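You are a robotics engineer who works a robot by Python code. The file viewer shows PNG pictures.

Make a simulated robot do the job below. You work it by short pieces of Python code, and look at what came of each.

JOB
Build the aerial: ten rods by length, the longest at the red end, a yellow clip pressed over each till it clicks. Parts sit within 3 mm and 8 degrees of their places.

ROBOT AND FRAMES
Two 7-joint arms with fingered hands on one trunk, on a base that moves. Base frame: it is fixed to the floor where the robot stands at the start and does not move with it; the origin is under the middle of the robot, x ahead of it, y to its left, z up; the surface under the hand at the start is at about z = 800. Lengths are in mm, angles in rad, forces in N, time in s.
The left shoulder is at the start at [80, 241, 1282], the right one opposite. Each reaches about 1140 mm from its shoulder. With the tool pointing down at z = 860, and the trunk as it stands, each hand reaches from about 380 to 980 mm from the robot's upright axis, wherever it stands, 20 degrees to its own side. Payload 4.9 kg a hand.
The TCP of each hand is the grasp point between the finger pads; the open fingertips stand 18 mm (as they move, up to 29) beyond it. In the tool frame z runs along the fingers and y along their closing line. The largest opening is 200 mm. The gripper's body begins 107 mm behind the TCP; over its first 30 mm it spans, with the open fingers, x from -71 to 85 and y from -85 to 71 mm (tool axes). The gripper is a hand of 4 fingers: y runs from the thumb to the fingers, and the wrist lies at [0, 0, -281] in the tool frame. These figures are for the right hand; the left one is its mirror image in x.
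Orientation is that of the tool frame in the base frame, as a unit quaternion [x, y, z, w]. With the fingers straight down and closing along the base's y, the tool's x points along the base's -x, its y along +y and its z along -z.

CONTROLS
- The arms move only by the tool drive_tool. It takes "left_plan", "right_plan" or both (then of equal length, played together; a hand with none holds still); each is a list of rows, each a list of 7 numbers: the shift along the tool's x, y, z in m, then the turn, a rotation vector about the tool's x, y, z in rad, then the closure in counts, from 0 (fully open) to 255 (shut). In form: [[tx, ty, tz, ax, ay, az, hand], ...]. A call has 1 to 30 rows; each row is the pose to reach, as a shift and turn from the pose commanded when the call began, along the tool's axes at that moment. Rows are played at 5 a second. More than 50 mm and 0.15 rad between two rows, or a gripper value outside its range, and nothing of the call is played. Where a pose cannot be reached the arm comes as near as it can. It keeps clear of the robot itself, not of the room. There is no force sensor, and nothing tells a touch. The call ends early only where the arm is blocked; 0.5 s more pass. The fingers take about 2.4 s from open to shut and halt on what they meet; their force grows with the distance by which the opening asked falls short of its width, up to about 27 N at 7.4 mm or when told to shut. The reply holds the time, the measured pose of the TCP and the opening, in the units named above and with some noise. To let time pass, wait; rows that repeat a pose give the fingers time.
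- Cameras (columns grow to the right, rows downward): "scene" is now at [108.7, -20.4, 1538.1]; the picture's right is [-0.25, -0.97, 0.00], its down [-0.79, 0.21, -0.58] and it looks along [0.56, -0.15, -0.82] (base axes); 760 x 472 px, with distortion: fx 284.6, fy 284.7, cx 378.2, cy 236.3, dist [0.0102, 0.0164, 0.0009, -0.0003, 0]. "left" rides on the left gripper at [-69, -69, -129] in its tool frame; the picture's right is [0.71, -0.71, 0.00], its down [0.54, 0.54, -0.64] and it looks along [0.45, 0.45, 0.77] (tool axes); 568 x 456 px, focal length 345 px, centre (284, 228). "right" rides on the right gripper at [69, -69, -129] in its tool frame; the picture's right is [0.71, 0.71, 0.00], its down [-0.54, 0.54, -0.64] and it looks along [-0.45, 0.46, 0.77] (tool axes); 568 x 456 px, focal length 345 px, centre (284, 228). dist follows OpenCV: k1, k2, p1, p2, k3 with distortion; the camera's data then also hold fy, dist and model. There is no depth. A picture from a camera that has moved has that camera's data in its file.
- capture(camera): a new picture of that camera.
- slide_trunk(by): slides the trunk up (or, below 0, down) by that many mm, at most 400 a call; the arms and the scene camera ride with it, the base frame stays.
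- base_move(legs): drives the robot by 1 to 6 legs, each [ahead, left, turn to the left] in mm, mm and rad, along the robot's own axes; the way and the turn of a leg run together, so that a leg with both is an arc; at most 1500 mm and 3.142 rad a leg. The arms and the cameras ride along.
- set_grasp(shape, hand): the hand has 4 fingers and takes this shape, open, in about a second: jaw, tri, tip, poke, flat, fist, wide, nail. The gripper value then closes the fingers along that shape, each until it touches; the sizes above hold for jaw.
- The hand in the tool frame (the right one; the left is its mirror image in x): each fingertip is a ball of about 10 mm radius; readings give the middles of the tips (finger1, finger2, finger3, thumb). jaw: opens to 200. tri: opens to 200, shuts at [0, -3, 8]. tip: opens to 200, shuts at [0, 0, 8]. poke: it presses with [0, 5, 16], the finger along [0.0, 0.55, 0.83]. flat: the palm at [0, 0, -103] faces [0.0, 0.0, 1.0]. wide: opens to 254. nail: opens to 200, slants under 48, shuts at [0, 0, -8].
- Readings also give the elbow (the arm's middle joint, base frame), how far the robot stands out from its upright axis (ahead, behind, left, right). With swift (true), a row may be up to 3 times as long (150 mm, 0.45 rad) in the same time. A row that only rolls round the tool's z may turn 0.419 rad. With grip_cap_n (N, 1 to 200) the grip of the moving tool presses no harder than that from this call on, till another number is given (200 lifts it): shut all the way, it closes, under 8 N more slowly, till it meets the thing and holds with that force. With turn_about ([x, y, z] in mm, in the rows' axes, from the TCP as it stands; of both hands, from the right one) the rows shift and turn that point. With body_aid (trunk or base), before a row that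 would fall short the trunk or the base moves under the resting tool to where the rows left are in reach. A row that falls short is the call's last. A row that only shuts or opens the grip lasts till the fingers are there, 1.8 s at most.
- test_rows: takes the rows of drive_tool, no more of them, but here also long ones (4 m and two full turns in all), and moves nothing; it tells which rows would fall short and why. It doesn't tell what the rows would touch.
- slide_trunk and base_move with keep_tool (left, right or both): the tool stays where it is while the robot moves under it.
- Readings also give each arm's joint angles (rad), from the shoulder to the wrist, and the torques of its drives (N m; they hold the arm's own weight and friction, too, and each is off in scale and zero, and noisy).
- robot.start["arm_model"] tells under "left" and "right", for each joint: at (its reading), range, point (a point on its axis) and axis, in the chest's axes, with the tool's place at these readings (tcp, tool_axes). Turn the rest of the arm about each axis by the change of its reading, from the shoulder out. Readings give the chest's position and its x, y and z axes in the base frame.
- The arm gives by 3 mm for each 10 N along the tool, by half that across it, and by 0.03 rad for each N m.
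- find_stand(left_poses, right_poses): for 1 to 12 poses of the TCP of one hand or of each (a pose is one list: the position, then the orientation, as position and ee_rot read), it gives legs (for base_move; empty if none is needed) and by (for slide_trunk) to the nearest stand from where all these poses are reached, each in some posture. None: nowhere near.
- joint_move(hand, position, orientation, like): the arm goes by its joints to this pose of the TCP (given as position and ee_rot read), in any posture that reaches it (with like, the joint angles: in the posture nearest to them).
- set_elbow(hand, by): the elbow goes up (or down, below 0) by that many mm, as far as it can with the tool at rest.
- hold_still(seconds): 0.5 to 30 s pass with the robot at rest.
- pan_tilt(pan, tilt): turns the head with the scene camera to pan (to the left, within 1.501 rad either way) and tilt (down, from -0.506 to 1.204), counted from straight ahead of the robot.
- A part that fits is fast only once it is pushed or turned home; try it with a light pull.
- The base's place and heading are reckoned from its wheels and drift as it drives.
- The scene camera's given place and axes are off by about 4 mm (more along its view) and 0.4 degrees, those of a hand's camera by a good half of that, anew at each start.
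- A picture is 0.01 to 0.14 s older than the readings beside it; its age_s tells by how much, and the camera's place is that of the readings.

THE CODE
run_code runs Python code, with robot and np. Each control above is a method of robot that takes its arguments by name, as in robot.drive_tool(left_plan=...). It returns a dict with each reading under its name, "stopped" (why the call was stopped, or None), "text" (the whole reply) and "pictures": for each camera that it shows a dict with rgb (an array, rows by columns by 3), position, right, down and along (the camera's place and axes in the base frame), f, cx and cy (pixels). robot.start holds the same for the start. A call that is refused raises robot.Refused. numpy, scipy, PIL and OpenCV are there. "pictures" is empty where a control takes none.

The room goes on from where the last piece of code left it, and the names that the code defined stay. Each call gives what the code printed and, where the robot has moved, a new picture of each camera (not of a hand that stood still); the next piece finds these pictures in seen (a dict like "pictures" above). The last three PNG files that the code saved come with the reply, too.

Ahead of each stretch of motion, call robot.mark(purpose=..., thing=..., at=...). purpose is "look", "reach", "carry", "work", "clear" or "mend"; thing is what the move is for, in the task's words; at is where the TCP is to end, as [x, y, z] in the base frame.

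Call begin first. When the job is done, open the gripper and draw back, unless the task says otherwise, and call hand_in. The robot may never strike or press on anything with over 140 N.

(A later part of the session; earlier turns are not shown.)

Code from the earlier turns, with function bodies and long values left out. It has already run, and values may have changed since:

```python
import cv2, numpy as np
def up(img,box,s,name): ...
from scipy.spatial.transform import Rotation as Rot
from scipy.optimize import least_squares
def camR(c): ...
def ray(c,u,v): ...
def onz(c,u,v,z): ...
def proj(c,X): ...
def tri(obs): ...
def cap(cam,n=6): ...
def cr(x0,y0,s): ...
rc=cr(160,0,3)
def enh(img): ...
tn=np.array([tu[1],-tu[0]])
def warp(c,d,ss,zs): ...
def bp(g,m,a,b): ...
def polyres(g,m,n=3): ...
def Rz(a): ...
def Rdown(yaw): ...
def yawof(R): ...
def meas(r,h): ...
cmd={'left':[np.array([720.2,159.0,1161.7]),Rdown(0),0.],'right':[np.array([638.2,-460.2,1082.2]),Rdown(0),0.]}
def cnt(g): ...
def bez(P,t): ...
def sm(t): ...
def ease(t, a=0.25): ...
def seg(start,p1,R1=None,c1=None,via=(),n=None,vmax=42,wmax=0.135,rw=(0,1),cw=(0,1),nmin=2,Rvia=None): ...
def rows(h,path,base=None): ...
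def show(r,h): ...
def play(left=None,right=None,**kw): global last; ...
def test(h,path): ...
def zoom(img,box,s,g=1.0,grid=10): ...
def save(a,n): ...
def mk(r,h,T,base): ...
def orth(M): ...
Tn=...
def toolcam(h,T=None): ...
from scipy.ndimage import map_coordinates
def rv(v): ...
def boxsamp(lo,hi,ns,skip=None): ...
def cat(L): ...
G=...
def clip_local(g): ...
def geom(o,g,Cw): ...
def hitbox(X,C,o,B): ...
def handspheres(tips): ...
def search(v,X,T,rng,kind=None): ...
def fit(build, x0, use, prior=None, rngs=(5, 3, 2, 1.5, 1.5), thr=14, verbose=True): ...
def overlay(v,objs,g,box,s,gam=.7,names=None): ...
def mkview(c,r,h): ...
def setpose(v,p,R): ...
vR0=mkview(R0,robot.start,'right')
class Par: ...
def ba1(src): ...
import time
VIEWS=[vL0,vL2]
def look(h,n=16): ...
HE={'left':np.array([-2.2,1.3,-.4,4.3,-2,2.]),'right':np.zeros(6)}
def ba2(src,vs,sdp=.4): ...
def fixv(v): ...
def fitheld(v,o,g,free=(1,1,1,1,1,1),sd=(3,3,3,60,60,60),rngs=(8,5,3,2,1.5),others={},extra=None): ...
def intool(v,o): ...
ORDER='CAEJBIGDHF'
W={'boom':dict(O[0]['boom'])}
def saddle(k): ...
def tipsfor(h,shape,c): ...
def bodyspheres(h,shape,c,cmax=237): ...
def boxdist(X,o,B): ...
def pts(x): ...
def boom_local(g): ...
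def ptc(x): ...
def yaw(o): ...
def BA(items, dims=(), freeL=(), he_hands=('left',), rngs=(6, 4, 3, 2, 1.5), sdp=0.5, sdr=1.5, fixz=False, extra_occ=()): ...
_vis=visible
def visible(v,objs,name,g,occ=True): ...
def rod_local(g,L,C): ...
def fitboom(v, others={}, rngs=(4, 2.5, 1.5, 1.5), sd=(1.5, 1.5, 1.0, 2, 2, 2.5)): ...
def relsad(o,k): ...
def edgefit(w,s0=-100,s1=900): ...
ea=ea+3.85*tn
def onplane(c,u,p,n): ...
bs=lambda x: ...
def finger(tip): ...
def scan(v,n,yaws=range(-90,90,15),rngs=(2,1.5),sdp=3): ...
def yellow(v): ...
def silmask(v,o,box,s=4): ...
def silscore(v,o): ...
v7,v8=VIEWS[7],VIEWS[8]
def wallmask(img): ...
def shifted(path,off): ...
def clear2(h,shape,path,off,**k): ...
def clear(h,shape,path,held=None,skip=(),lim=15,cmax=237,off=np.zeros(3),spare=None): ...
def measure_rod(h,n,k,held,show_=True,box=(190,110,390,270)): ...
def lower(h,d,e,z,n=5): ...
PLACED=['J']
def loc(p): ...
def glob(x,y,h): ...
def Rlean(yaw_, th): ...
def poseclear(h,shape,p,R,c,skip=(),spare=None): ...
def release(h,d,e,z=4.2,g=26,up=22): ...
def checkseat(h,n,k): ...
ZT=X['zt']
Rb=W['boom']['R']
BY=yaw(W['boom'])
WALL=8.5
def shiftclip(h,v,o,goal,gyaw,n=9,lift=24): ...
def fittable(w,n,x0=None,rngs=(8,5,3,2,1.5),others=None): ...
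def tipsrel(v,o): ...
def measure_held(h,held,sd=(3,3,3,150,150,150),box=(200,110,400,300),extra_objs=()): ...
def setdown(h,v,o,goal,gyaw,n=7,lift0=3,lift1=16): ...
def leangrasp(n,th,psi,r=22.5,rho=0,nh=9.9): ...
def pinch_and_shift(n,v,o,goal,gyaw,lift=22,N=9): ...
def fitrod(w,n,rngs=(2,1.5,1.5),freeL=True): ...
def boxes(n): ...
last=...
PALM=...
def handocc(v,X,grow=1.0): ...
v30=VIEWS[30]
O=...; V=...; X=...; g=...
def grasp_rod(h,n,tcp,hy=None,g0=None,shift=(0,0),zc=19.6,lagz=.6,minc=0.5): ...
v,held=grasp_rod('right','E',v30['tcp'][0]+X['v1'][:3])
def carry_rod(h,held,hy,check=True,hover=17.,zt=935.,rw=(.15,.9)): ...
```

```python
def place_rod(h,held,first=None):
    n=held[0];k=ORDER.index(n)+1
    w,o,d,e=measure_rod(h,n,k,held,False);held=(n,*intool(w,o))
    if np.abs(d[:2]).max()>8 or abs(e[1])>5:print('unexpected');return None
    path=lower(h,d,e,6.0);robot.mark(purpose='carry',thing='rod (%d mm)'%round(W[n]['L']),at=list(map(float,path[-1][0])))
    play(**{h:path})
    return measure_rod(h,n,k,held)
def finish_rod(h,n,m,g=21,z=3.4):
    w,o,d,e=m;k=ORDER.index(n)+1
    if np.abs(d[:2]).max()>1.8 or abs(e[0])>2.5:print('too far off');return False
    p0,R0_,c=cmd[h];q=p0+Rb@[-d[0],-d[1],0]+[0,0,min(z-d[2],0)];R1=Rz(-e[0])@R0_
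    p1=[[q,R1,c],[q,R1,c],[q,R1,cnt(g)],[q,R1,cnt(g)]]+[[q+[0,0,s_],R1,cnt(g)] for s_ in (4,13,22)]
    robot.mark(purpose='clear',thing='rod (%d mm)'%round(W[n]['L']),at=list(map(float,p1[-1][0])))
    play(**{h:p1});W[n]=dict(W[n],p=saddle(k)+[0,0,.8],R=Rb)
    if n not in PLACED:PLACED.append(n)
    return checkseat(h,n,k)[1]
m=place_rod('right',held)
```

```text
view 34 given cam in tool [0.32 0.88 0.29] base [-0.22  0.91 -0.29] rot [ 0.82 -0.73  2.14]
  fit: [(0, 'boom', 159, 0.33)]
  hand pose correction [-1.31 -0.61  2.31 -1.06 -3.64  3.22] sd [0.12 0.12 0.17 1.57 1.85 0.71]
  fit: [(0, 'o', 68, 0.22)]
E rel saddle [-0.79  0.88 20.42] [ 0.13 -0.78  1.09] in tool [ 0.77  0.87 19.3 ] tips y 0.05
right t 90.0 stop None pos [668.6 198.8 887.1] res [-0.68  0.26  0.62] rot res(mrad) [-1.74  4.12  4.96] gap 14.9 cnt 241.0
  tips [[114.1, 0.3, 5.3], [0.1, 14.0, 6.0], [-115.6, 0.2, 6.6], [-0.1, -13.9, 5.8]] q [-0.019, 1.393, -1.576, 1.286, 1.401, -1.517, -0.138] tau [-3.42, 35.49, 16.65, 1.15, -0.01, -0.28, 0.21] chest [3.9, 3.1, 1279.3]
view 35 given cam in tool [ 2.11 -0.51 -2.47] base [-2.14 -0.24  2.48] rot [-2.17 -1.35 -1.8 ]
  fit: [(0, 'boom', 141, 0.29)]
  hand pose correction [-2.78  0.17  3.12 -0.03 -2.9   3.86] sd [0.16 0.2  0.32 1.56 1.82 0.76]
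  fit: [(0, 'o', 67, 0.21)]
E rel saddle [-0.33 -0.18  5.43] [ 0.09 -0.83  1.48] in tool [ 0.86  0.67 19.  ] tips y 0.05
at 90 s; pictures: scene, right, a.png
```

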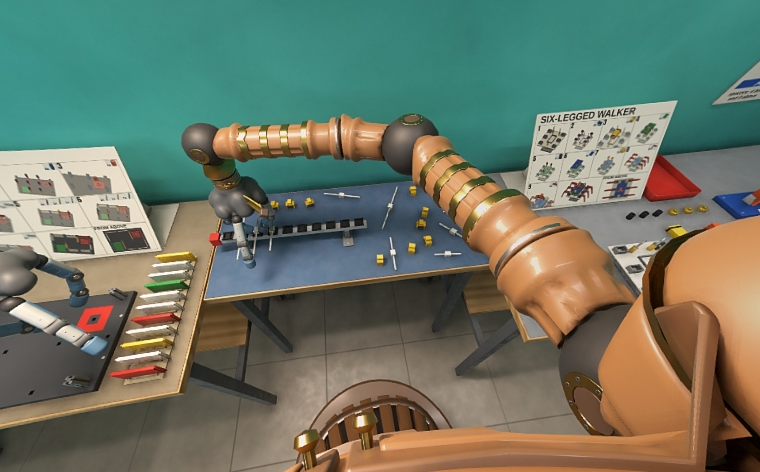

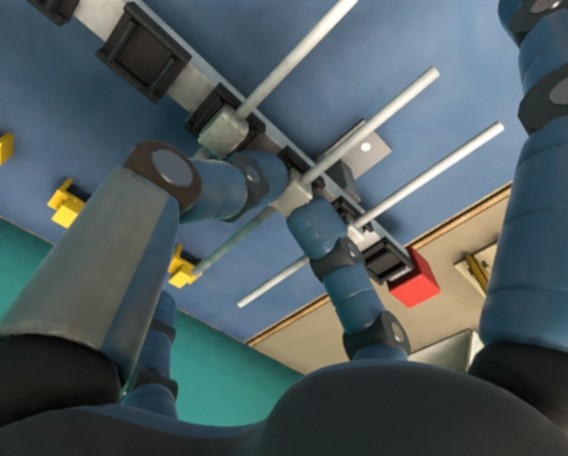

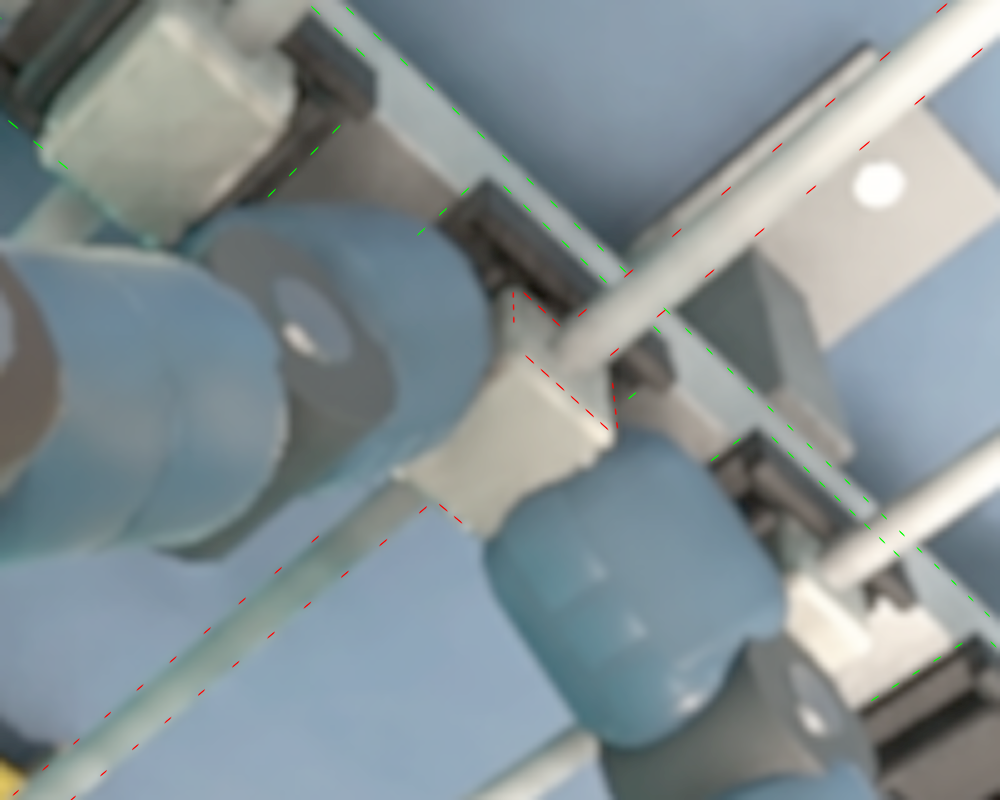

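```python
def visible(v,objs,name,g,occ=True):
    ok,X,T,sil=_vis(v,objs,name,g,occ);o=objs[name]
    if o['kind']=='boom':ok&=sil
    (X_,T_,N1,N2),B=geom(o,g,v['position']);Fv=np.zeros((len(X),3));out=N1+N2
    if o['kind']=='boom':
        Xl=(X-o['p'])@o['R'];red=Xl[:,1]>g['redy']-.01;beam=(~red)&(np.abs(Xl[:,0])<g['bw']+.01)&((np.abs(T@o['R'][:,1])>.9))
        Fv[:]=[.6,.6,.6];Fv[red]=[-.7,.7,.3];Fv[beam]=[-1.,-.2,.5]
    elif o['kind']=='clip':Fv[sil]=[-.5,-.4,.9]
    visible.pol=(Fv,out);return ok,X,T,sil
def search(v,X,T,rng,pol=None):
    if 'F' not in v:v['F']=(v['rgb'].astype(np.float32)/255)**.75*255
    u=proj(v,X);t=proj(v,X+T*.5)-u;t/=np.linalg.norm(t,axis=1)[:,None];n=np.stack([-t[:,1],t[:,0]],1)
    s=np.arange(-rng-1,rng+1.01,.25);pr=0
    for k in (-1,0,1):
        q=u[:,None]+s[None,:,None]*n[:,None]+k*t[:,None]
        pr=pr+np.stack([map_coordinates(v['F'][...,c],[q[...,1],q[...,0]],order=1,mode='nearest') for c in range(3)],-1)/3
    df=pr[:,6:]-pr[:,:-6];gr=np.linalg.norm(df,axis=2);s2=s[3:-3]
    if pol is not None:
        Fv,out=pol;sg=np.sign(((proj(v,X+out*.3)-u)*n).sum(1));k=np.abs(Fv).sum(1)>0
        gr[k]=np.clip(np.einsum('ijk,ik->ij',df[k],Fv[k])*sg[k,None],0,None)
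    pk=np.zeros_like(gr);pk[:,1:-1]=gr[:,1:-1]*((gr[:,1:-1]>=gr[:,2:])&(gr[:,1:-1]>=gr[:,:-2]))
    j=np.clip((pk*np.exp(-.5*(s2/(rng*.7))**2)).argmax(1),1,len(s2)-2);i=np.arange(len(X))
    a,b,c=gr[i,j-1],gr[i,j],gr[i,j+1];off=s2[j]+.25*np.clip(.5*(a-c)/np.minimum(a-2*b+c,-1e-6),-1,1)
    return u+off[:,None]*n,n,pk[i,j]
def fit(build,x0,use,prior=None,rngs=(5,3,2,1.5,1.5),thr=11,verbose=True):
    x=np.array(x0,float)
    for rng in rngs:
        V,O,g=build(x);M=[]
        for vi,n in use:
            ok,X,T,sil=visible(V[vi],O[vi],n,g);i=np.nonzero(ok)[0]
            if len(i)<3:continue
            q,nn,st=search(V[vi],X[i],T[i],rng,[a[i] for a in visible.pol]);k=st>thr
            if k.sum():M.append((vi,n,i[k],q[k],nn[k],np.sqrt(np.clip(st[k]/60,0,1))*np.where(sil[i[k]],1,.7)))
        if not M:print('  nothing seen');fit.sd=None;fit.q=9;return x
        def res(x,parts=False):
            V,O,g=build(x);out=[];cache={}
            for vi,n,i,q,nn,w in M:
                o=O[vi][n]
                if o['kind']=='rod' or id(o) not in cache:cache[id(o)]=geom(o,g,V[vi]['position'])[0][0]
                out.append(((proj(V[vi],cache[id(o)][i])-q)*nn).sum(1)*w)
            if parts:return out
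            e=np.concatenate(out);sc_=max(.4,rng/4);e=np.sign(e)*sc_*np.sqrt(np.log1p((e/sc_)**2))/.5
            return np.r_[e,prior(x)] if prior else e
        s=least_squares(res,x,x_scale='jac',max_nfev=12);x=s.x
    E=res(x,True);fit.q=float(np.median(np.abs(np.concatenate(E))));fit.n=sum(map(len,E))
    if verbose:print('  fit:',[(m[0],m[1],len(e),round(float(np.median(np.abs(e))),2)) for m,e in zip(M,E)])
    try:fit.sd=np.sqrt(np.diag(np.linalg.inv(s.jac.T@s.jac)))
    except Exception:fit.sd=None
    return x
def fitboom(v,others={},rngs=(6,4,2.5,2,1.5),sd=(1.5,1.5,1.,2,2,2.5),anchors=()):
    w=fixv(v);O_=dict(others,boom=W['boom']);c=v['tcp'][0]
    def bld(x):
        Rr=rv(x[3:]/1e3);return [setpose(w,c+Rr@(w['position']-c)+x[:3],Rr@camR(w))],[O_],G
    x=fit(bld,np.zeros(6),[(0,'boom')]+[(0,n) for n in anchors],lambda x:x/np.array(sd),rngs=rngs);print('  hand pose correction',x)
    w=bld(x)[0][0];w['tcp']=(c+x[:3],rv(x[3:]/1e3)@v['tcp'][1]);return w
oE=m[1]
for i in (34,12,10):
    w=fitboom(VIEWS[i],{k:W[k] for k in 'AJ'})
w=fitboom(VIEWS[35],dict(A=W['A'],J=W['J'],o=oE),anchors='AJ')
w=fitboom(VIEWS[35],dict(A=W['A'],J=W['J'],o=oE))
save(overlay(w,dict(boom=W['boom'],A=W['A'],J=W['J']),G,(20,0,300,190),5.5,.7),'a.png')
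save(overlay(w,dict(boom=W['boom'],A=W['A'],J=W['J']),G,(260,130,460,320),6,.7),'b.png')
```

```text
fit: [(0, 'boom', 159, 0.25)]
  hand pose correction [-1.39 -0.59  2.39 -1.57 -3.18  2.98]
  fit: [(0, 'boom', 254, 0.09)]
  hand pose correction [-0.03 -0.63 -0.49 -1.5  -2.06 -1.2 ]
  fit: [(0, 'boom', 218, 0.07)]
  hand pose correction [-0.14  0.49 -1.77 -1.35 -2.06  0.57]
  fit: [(0, 'boom', 148, 0.31), (0, 'A', 66, 0.38), (0, 'J', 55, 0.22)]
  hand pose correction [-3.19 -0.37  3.85 -0.8  -2.82  3.35]
  fit: [(0, 'boom', 146, 0.29)]
  hand pose correction [-3.3  -0.39  4.06 -1.14 -3.33  2.81]
at 90 s; pictures: a.png, b.png
```

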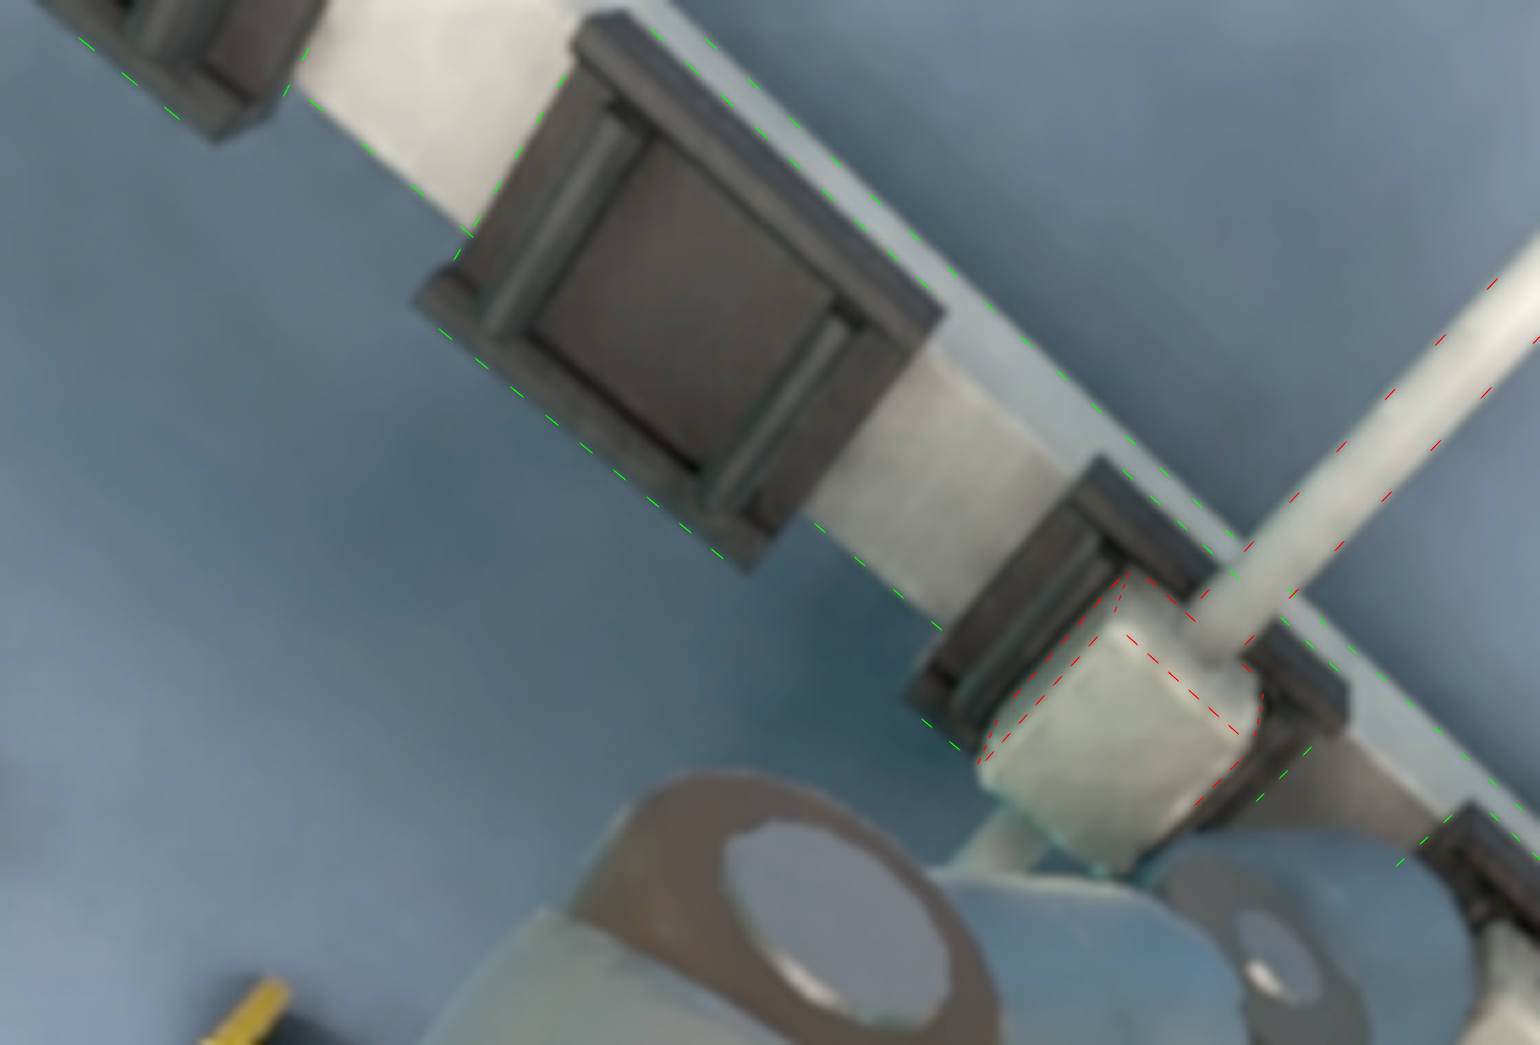

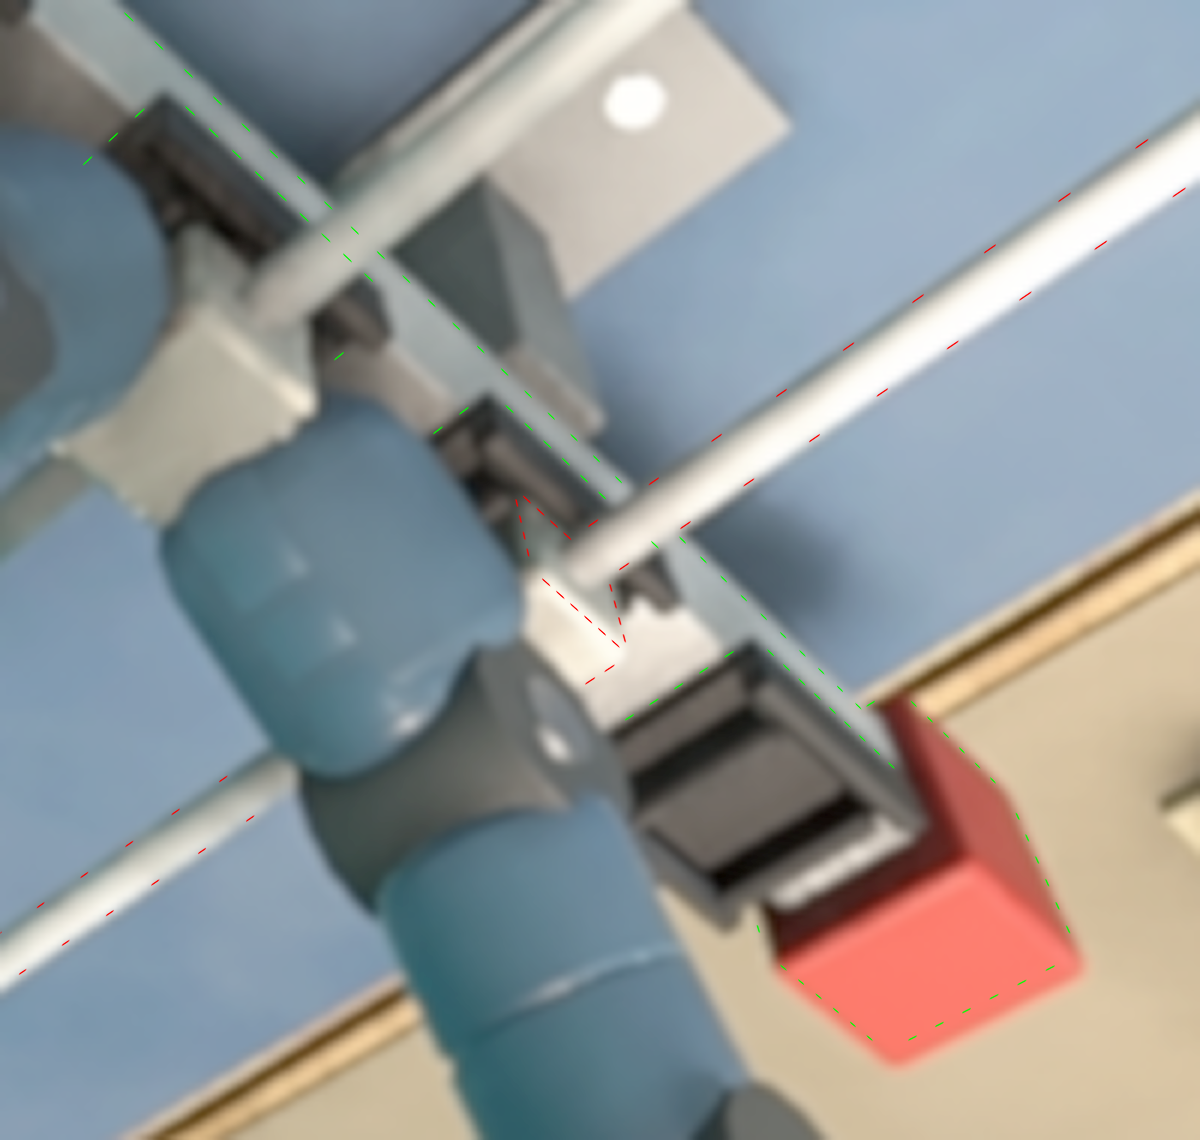

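```python
G.update(redy1=48.1,redtop=.8,redbot=-24.1)
def boom_local(g):
    key=tuple(g[k] for k in ('sx','sy','tb','hr','wr','cy0','cy1','cx','hc','bw','bh','redy','reds','redy1','redtop','redbot','pitch'))
    if key in boom_local.c:return boom_local.c[key]
    B=[];S=[];one=[]
    one.append(boxsamp([-g['sx'],-g['sy'],-g['tb']],[g['sx'],g['sy'],0],(9,9,0),lambda a,sb,s2:(a==1 and s2==1)))
    one.append(boxsamp([-g['sx'],-g['sy'],0],[-g['sx']+g['wr'],g['sy'],g['hr']],(0,9,0),lambda a,sb,s2:(a==1 and not(sb==0 and s2==1))))
    one.append(boxsamp([g['sx']-g['wr'],-g['sy'],0],[g['sx'],g['sy'],g['hr']],(0,9,0),lambda a,sb,s2:(a==1 and not(sb==1 and s2==1))))
    one=cat(one)
    b1=np.array([[[-g['sx'],-g['sy'],-g['tb']],[g['sx'],g['sy'],0]],[[-g['sx'],-g['sy'],0],[-g['sx']+g['wr'],g['sy'],g['hr']]],[[g['sx']-g['wr'],-g['sy'],0],[g['sx'],g['sy'],g['hr']]],
        [[-g['cx'],8.2,0],[g['cx'],10.2,g['hc']+.5]],[[-g['cx'],-10.2,0],[g['cx'],-8.2,g['hc']+.5]]])
    for k in range(10):
        o=np.array([0,-k*g['pitch'],0]);S.append([one[0]+o,*one[1:]]);B+=list(b1+o)
    bm=np.array([[-g['bw'],-9*g['pitch']-22,-g['tb']-g['bh']],[g['bw'],g['redy'],-g['tb']]]);B.append(bm);S.append(boxsamp(*bm,(0,110,0)))
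    s=g['reds'];rd=np.array([[-s,g['redy'],g['redbot']],[s,g['redy1'],g['redtop']]]);B.append(rd);S.append(boxsamp(*rd,(6,6,6)))
    if len(boom_local.c)>60:boom_local.c.clear()
    boom_local.c[key]=(cat(S),np.array(B));return boom_local.c[key]
boom_local.c={}
def visible(v,objs,name,g,occ=True):
    ok,X,T,sil=_vis(v,objs,name,g,occ);o=objs[name]
    (X_,T_,N1,N2),B=geom(o,g,v['position']);Fv=np.zeros((len(X),3));out=N1+N2;Xl=(X-o['p'])@o['R'];cls=np.zeros(len(X),int)
    if o['kind']=='boom':
        ok&=sil;red=Xl[:,1]>g['redy']-.01;beam=(~red)&(np.abs(Xl[:,0])<g['bw']+.01)&((np.abs(T@o['R'][:,1])>.9))
        Fv[:]=[.6,.6,.6];Fv[red]=[-.7,.7,.3];Fv[beam]=[-1.,-.2,.5];cls[:]=1;cls[beam]=2;cls[red]=3
    elif o['kind']=='clip':Fv[sil]=[-.5,-.4,.9];cls[sil]=4
    else:
        sh=np.abs(Xl[:,0])>12;ax=np.abs(T@o['R'][:,0])>.9
        out[sh&ax]=((Xl[sh&ax]-[0,0,g['rz']])*[0,1,1])@o['R'].T;out[sh&~ax]=np.outer(np.sign(Xl[sh&~ax,0]),o['R'][:,0])
        cls[sh&ax]=5;cls[sil&~sh]=6
    visible.pol=(Fv,out);visible.cls=cls;return ok,X,T,sil
BIAS={'left':np.zeros(7),'right':np.zeros(7)};BSD={'left':.15,'right':.5}
def fit(build,x0,use,prior=None,rngs=(5,3,2,1.5,1.5),thr=11,verbose=True):
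    x0=np.array(x0,float);nx=len(x0);hands=['left','right'];x=np.r_[x0,BIAS['left'][1:],BIAS['right'][1:]];b0=x[nx:].copy();bs_=np.repeat([BSD['left'],BSD['right']],6)
    for rng in rngs:
        V,O,g=build(x[:nx]);M=[]
        for vi,n in use:
            ok,X,T,sil=visible(V[vi],O[vi],n,g);i=np.nonzero(ok)[0]
            if len(i)<3:continue
            q,nn,st=search(V[vi],X[i],T[i],rng,[a[i] for a in visible.pol]);k=st>thr
            sg=np.sign(((proj(V[vi],X[i]+visible.pol[1][i]*.3)-proj(V[vi],X[i]))*nn).sum(1));c=visible.cls[i]
            sg=sg*(c>0)*('hand' in V[vi]);bi=nx+np.maximum(c-1,0)+6*(V[vi].get('hand')=='right')
            if k.sum():M.append((vi,n,i[k],q[k],nn[k],np.sqrt(np.clip(st[k]/60,0,1))*np.where(sil[i[k]],1,.7),sg[k],bi[k]))
        if not M:print('  nothing seen');fit.sd=None;fit.q=9;fit.n=0;return x[:nx]
        memo={}
        def res(x,parts=False):
            key=x[:nx].tobytes()
            if key not in memo:
                V,O,g=build(x[:nx]);base=[];cache={}
                for vi,n,i,q,nn,w,sg,bi in M:
                    o=O[vi][n]
                    if o['kind']=='rod' or id(o) not in cache:cache[id(o)]=geom(o,g,V[vi]['position'])[0][0]
                    base.append(((proj(V[vi],cache[id(o)][i])-q)*nn).sum(1))
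                memo[key]=base
            out=[(b+m[6]*x[m[7]])*m[5] for b,m in zip(memo[key],M)]
            if parts:return out
            e=np.concatenate(out);sc_=max(.4,rng/4);e=np.sign(e)*sc_*np.sqrt(np.log1p((e/sc_)**2))/.5
            return np.r_[e,prior(x[:nx]) if prior else [],(x[nx:]-b0)/bs_]
        s=least_squares(res,x,x_scale='jac',max_nfev=12);x=s.x
    E=res(x,True);fit.q=float(np.median(np.abs(np.concatenate(E))));fit.n=sum(map(len,E));fit.bias=x[nx:]
    if verbose:print('  fit:',[(m[0],m[1],len(e),round(float(np.median(np.abs(e))),2)) for m,e in zip(M,E)])
    try:fit.sd=np.sqrt(np.diag(np.linalg.inv(s.jac.T@s.jac)))[:nx]
    except Exception:fit.sd=None
    return x[:nx]
b=W['boom'];t0=time.time()
(V,O,g),X=BA([(VIEWS[0],dict(boom=b)),(VIEWS[1],dict(boom=b)),(v7,dict(boom=b)),(VIEWS[10],dict(boom=b)),(VIEWS[12],dict(boom=b,b=dict(W['b'],p=np.array([848.07,162.13,ZT]),R=Rz(11.7))))],
  dims=['pitch','sx','sy','tb','hr','bw','bh','redy','reds','redy1','redtop','redbot'],he_hands=(),rngs=(4,3,2,1.5),fixz=True);print(fit.bias,time.time()-t0)
G.update({k:g[k] for k in ['redy','reds','redy1','redtop','redbot']})
for i in (34,35):
    w=fitboom(VIEWS[i],dict(A=W['A'],J=W['J'],o=oE),anchors='AJ');print(fit.bias[6:])
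    w=fitboom(VIEWS[i],dict(A=W['A'],J=W['J'],o=oE));print(fit.bias[6:])
save(overlay(w,dict(boom=W['boom'],A=W['A'],J=W['J']),G,(20,0,460,320),3.5,.7),'a.png')
```

```text
fit: [(0, 'boom', 329, 0.1), (1, 'boom', 257, 0.12), (2, 'boom', 299, 0.06), (3, 'boom', 247, 0.07), (4, 'boom', 284, 0.06), (4, 'b', 106, 0.18)]
   pitch [42.04] +- [0.05]
   sx [12.35] +- [0.06]
   sy [14.] +- [0.07]
   tb [3.21] +- [0.25]
   hr [4.89] +- [0.27]
   bw [8.94] +- [0.1]
   bh [17.66] +- [0.2]
   redy [23.16] +- [0.1]
   reds [12.24] +- [0.12]
   redy1 [48.53] +- [0.14]
   redtop [4.33] +- [0.36]
   redbot [-25.] +- [0.39]
   zt [800.95] +- [0.3]
   boom197 [675.34 283.07  -6.95 866.71] +- [0.3  0.28 0.04 0.43]
   b155 [848.71 161.5   11.87] +- [0.64 0.52 0.82]
   v0 [ 0.26  0.02  0.06  0.66 -0.68  0.05] +- [0.43 0.41 0.4  0.91 1.02 0.83]
   v1 [-0.06  0.18  0.56 -0.41 -1.26  0.37] +- [0.39 0.39 0.36 0.73 1.28 0.9 ]
   v2 [ 0.1   0.14  0.23 -0.67 -1.31 -0.64] +- [0.32 0.28 0.29 0.73 1.25 0.76]
   v3 [-0.25  0.28 -1.    0.41  0.01  0.96] +- [0.32 0.31 0.3  0.9  1.28 0.78]
   v4 [-0.06 -0.62  0.09 -0.47 -0.52 -0.94] +- [0.32 0.3  0.3  0.86 1.25 0.77]
[-0.1  -0.11 -0.04 -0.1   0.    0.    0.    0.    0.    0.    0.    0.  ] 2.7080442905426025
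  fit: [(0, 'boom', 168, 0.13), (0, 'A', 70, 0.21), (0, 'J', 66, 0.25)]
  hand pose correction [-1.17 -0.62  2.39  1.11 -1.9   2.79]
[-0.43  0.41 -0.29  0.    0.46  0.06]
  fit: [(0, 'boom', 168, 0.09)]
  hand pose correction [-1.23 -0.54  2.63 -0.19 -1.31  2.12]
[-0.43  0.47 -0.28  0.    0.    0.  ]
  fit: [(0, 'boom', 156, 0.11), (0, 'A', 67, 0.2), (0, 'J', 55, 0.35)]
  hand pose correction [-2.71 -0.3   3.   -1.72 -1.28  1.13]
[-0.54  0.35 -0.44 -0.   -0.69 -0.07]
  fit: [(0, 'boom', 164, 0.08)]
  hand pose correction [-3.23 -0.37  4.23  0.24 -1.06  1.73]
[-0.34  0.57 -0.25  0.    0.    0.  ]
at 90 s; pictures: a.png
```

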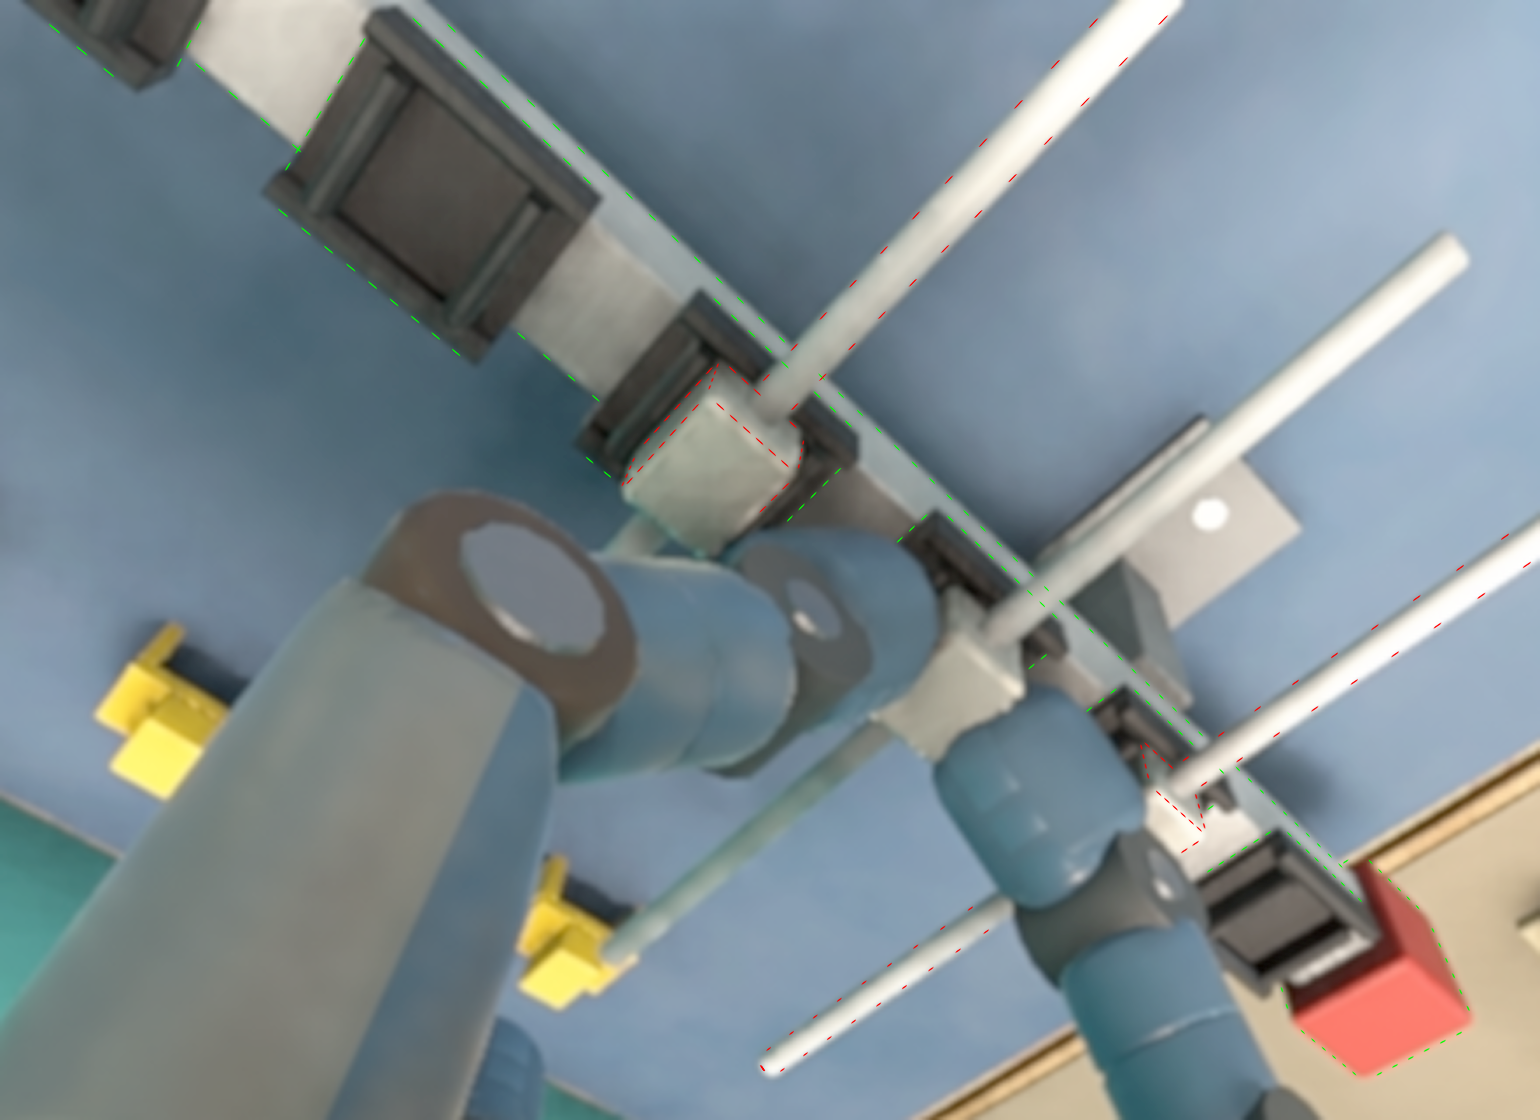

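```python
G.update({k:g[k] for k in ['pitch','sx','sy','tb','hr','bw','bh']});W['boom']=dict(O[0]['boom']);Rb=W['boom']['R'];BY=yaw(W['boom'])
BIAS['left']=np.array([0,-.1,-.1,-.05,-.1,0,0]);BIAS['right']=np.array([0,-.45,.4,-.3,0,0,0])
for n in PLACED:W[n].update(p=saddle(ORDER.index(n)+1)+[0,0,.5],R=Rb)
def fitboom(v,others={},rngs=(6,4,2.5,2,1.5),sd=(2.5,2.5,2.5,2,2,2.5),anchors=()):
    w=fixv(v);O_=dict(others,boom=W['boom']);c=v['tcp'][0]
    def bld(x):
        Rr=rv(x[3:]/1e3);return [setpose(w,c+Rr@(w['position']-c)+x[:3],Rr@camR(w))],[O_],G
    x=fit(bld,np.zeros(6),[(0,'boom')]+[(0,n) for n in anchors],lambda x:x/np.array(sd),rngs=rngs,verbose=False);print('  boom fit',fit.n,round(fit.q,2),'correction',x)
    w=bld(x)[0][0];w['tcp']=(c+x[:3],rv(x[3:]/1e3)@v['tcp'][1]);return w
m=measure_rod('right','E',3,held);print(fit.bias[6:],fit.sd)
w=m[0]
for n in 'AJ':
    q=fitheld(w,W[n],G,rngs=(3,2,1.5),sd=(2,2,2,30,60,60),others=dict(boom=W['boom'],E=m[1]));print(n,relsad(q,ORDER.index(n)+1))
q=fitheld(w,m[1],G,rngs=(3,2,1.5),sd=(2,2,2,30,100,60));print('free',relsad(q,3),intool(w,q)[0])
```

```text
view 36 given cam in tool [ 2.11 -0.51 -2.47] base [-2.14 -0.24  2.48] rot [-2.17 -1.35 -1.8 ]
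  boom fit 163 0.08 correction [-3.24 -0.37  4.81  0.19 -0.8   1.13]
  fit: [(0, 'o', 68, 0.22)]
E rel saddle [-0.69 -0.59  6.19] [-0.27 -0.7   1.28] in tool [ 0.88  0.75 19.  ] tips y 0.05
[-0.45  0.4  -0.3   0.   -0.44 -0.06] [ 0.07  0.24  0.24 29.06  4.06  2.13]
  fit: [(0, 'o', 67, 0.07)]
A (array([-0.67,  0.4 ,  1.33]), array([-0.21, -0.27, -0.5 ]))
  fit: [(0, 'o', 58, 0.13)]
J (array([-0.26, -0.08,  0.64]), array([-0.96, -3.02, -0.42]))
  fit: [(0, 'o', 68, 0.21)]
free (array([-0.69, -0.54,  6.12]), array([-0.28, -0.75,  1.45])) [ 0.87  0.83 19.07]
at 90 s; pictures: a.png
```

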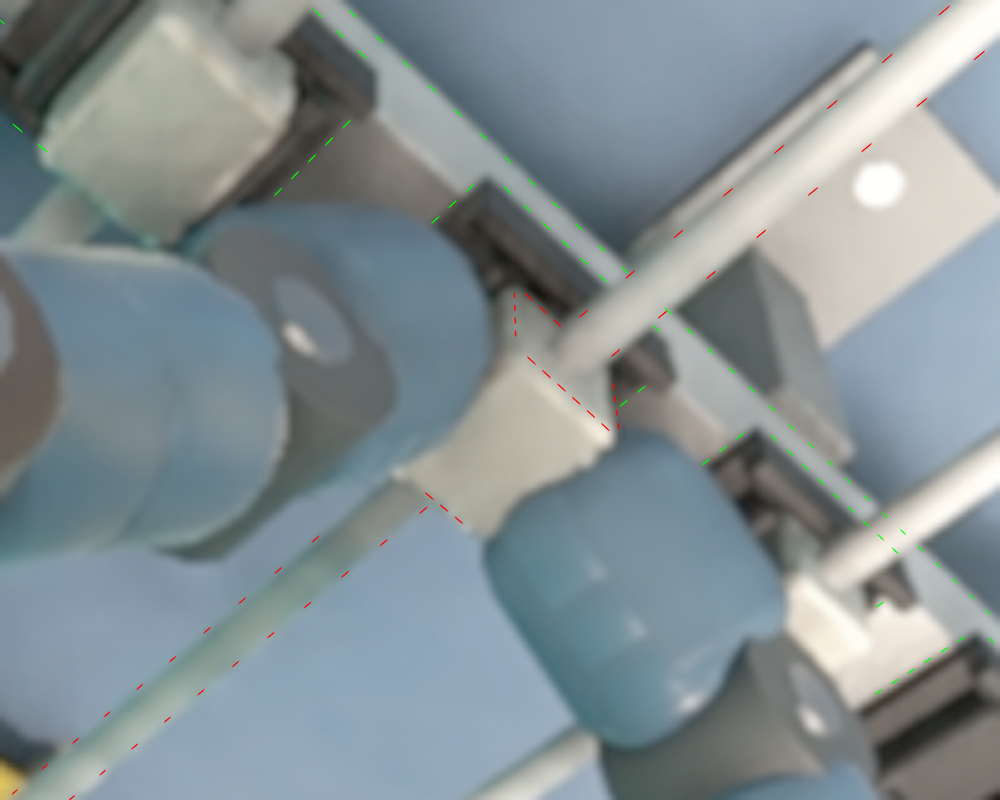

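```python
def ztarget(m):
    w,o=m[:2];t=np.array(w['tips']);return float(np.clip(15.4-(intool(w,o)[0][2]-(t[1,2]+t[3,2])/2),2.,5.))
print(ztarget(m));m[2][:2]*=.6
print(finish_rod('right','E',m,g=21,z=ztarget(m)))
```

```text
2.2991993484824995
right t 92.3 stop None pos [668.9 198.4 904.5] res [-0.83 -0.45 -0.08] rot res(mrad) [-1.75  4.12  0.33] gap 21.4 cnt 228.2
  tips [[143.2, -0.4, -10.2], [0.6, 18.8, 8.0], [-140.8, 0.2, -7.6], [0.4, -20.4, 8.0]] q [-0.017, 1.407, -1.555, 1.299, 1.407, -1.541, -0.133] tau [-3.08, 35.07, 16.86, 0.82, 0.09, -0.22, 0.08] chest [3.9, 3.2, 1279.3]
view 37 given cam in tool [ 2.91  2.01 -1.07] base [-2.64  2.36  1.08] rot [ 0.03 -2.06  0.8 ]
  boom fit 166 0.09 correction [-3.53  0.41  4.59  0.21 -0.86  1.07]
  fit: [(0, 'o', 80, 0.17)]
E seat [-0.74 -0.25  2.62] [-0.22 -0.37  1.48]
True
at 92 s; pictures: scene, right, a.png
```

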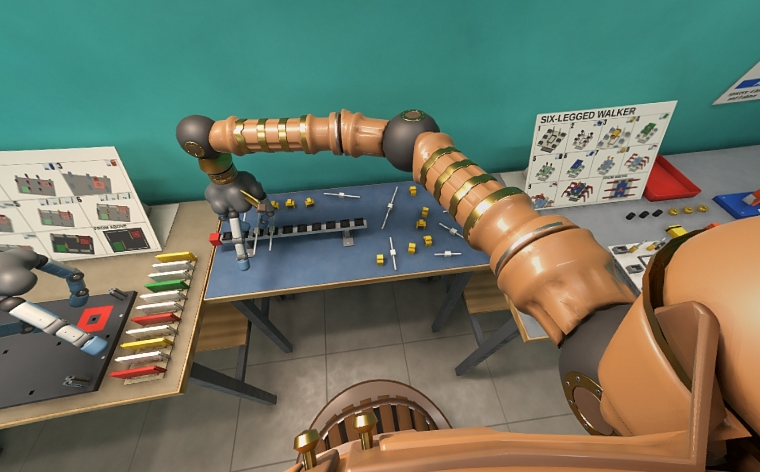

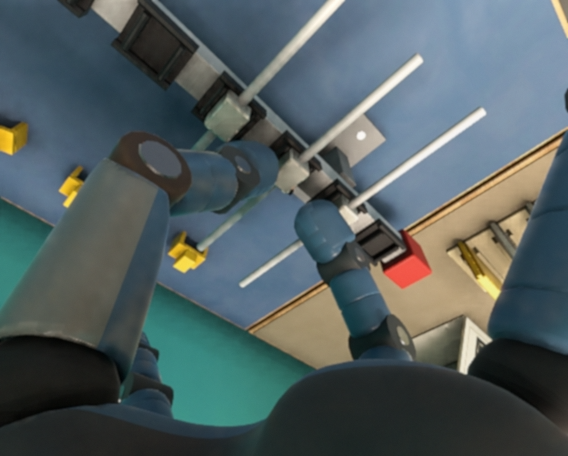

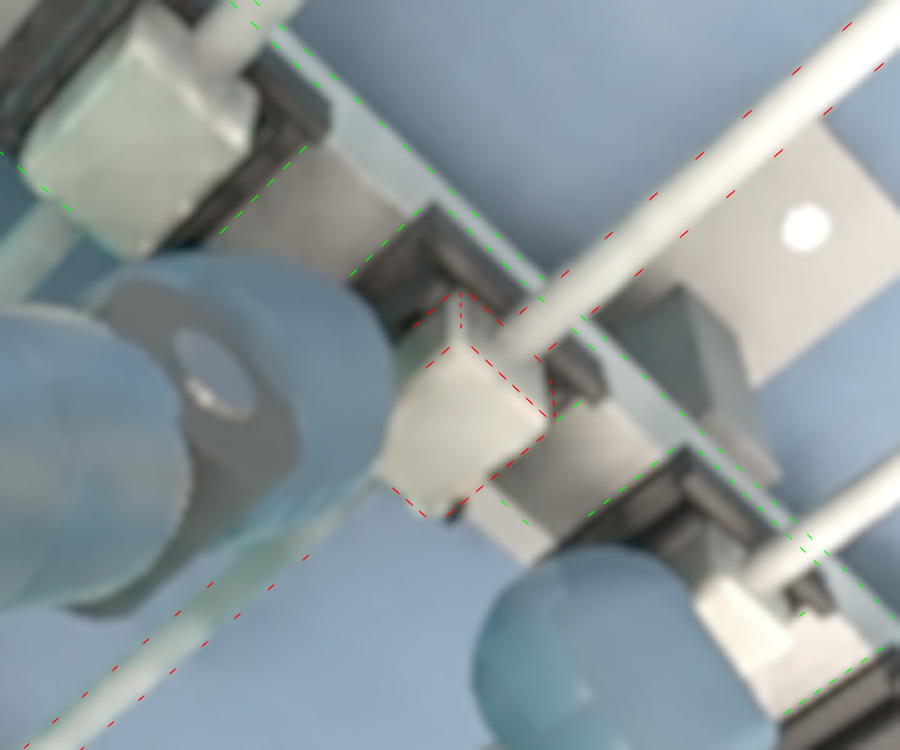

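```python
def reach(h,n,hy,g=24,zpre=55.,zt=945.,rw=(.1,.8),thing=None,minc=3,xy=None,R1=None,lim=15):
    p0,R0_,c=cmd[h];off=(p0-meas(last,h)[0])*[1,1,0]
    tgt=(W[n]['p'] if xy is None else np.r_[xy,ZT])+[0,0,zpre]+off;dv=(tgt-p0)*[1,1,0]
    path=seg(cmd[h],tgt,Rdown(hy) if R1 is None else R1,cnt(g),via=[np.r_[(p0+dv*.05)[:2],zt],np.r_[(p0+dv*.35)[:2],zt+10],np.r_[(tgt-dv*.15)[:2],zt+5],np.r_[tgt[:2],zt-15]],rw=rw,cw=(.3,.31) if abs(cnt(g)-c)<25 else (.1,.7),vmax=44,wmax=.14)
    if clear(h,'tip',path,off=off,lim=lim)<minc:print('not run');return None
    robot.mark(purpose='reach',thing=thing or ('rod (%d mm)'%round(W[n]['L']) if W[n]['kind']=='rod' else 'yellow clip'),at=list(map(float,tgt)))
    play(**{h:path});v=look(h,20);return v
v=reach('right','C',yaw(W['C'])-180-15,rw=(.05,.7))
if v:
    w=fixv(v);save(overlay(w,{k:W[k] for k in ['C','boom','e','f','g','B','d']},G,(0,0,568,456),2.5,.8),'a.png')
```

```text
right rows 15 clearance {'E': (11.5, 0, (0, 20, 8)), 'J': (12.3, 0, (0, -20, 8)), 'wall': (2.3, 14, (-146, 0, -11)), 'boom': (-3.8, 14, (146, 0, -11))}
not run
at 92 s; pictures: none, as the robot has not moved
```

```python
def poseclear(h,shape,p,R,c,skip=(),spare=None):
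    S=bodyspheres(h,shape,c);X=S[:,:3]@R.T+p
    D={'wall':WALL-(X[:,:2]-ea)@tn,'table':X[:,2]-ZT};D.update({n:boxdist(X,W[n],boxes(n)) for n in W if n not in skip and (W[n]['kind'] in('boom','box') or np.linalg.norm(W[n]['p']-p)<300)})
    return {n:round(float((d_-S[:,3]).min()),1) for n,d_ in D.items() if (d_-S[:,3]).min()<12}
wR=fixv(vR0)
print('boom end',[loc(onz(wR,*rc(*u),W['boom']['p'][2]-3)) for u in ((897,772),(940,750))],[loc(onz(wR,*rc(*u),W['boom']['p'][2]-21)) for u in ((878,735),(920,716))])
im=overlay(wR,{'boom':W['boom']},G,(430,220,500,300),12,.8)
for y in (-398,-400,-402):
    for x in (-9,9):
        for z in (-3.2,-21):
            u=(proj(wR,W['boom']['p']+Rb@[x,y,z])[0]-[430,220]+.5)*12-.5;cv2.circle(im,tuple(int(t) for t in u),2,(255,0,0),-1)
save(im,'a.png')
o=W['C'];ax=o['R'][:,0]
for s_ in (3,4,5):
    for k in (9,10,11,12):
        c=[poseclear('right','tip',o['p']+ax*s_+[0,0,z],Rdown(yaw(o)-180-k),cnt(23),skip='C') for z in (19.7,35,50,60)]
        print(s_,k,'wall',c[0].get('wall'),'boom',min(x.get('boom',12) for x in c))
```

```text
boom end [array([  13.12, -395.77,   -3.  ]), array([  -7.64, -397.59,   -3.  ])] [array([  12.23, -404.04,  -21.  ]), array([  -7.88, -403.75,  -21.  ])]
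3 9 wall -4.1 boom 8.5
3 10 wall -2.7 boom 6.1
3 11 wall -1.2 boom 3.7
3 12 wall 0.3 boom 1.3
4 9 wall -3.2 boom 8.5
4 10 wall -1.8 boom 6.2
4 11 wall -0.3 boom 3.9
4 12 wall 1.2 boom 1.5
5 9 wall -2.3 boom 8.6
5 10 wall -0.8 boom 6.2
5 11 wall 0.6 boom 3.9
5 12 wall 2.1 boom 1.6
at 92 s; pictures: a.png
```

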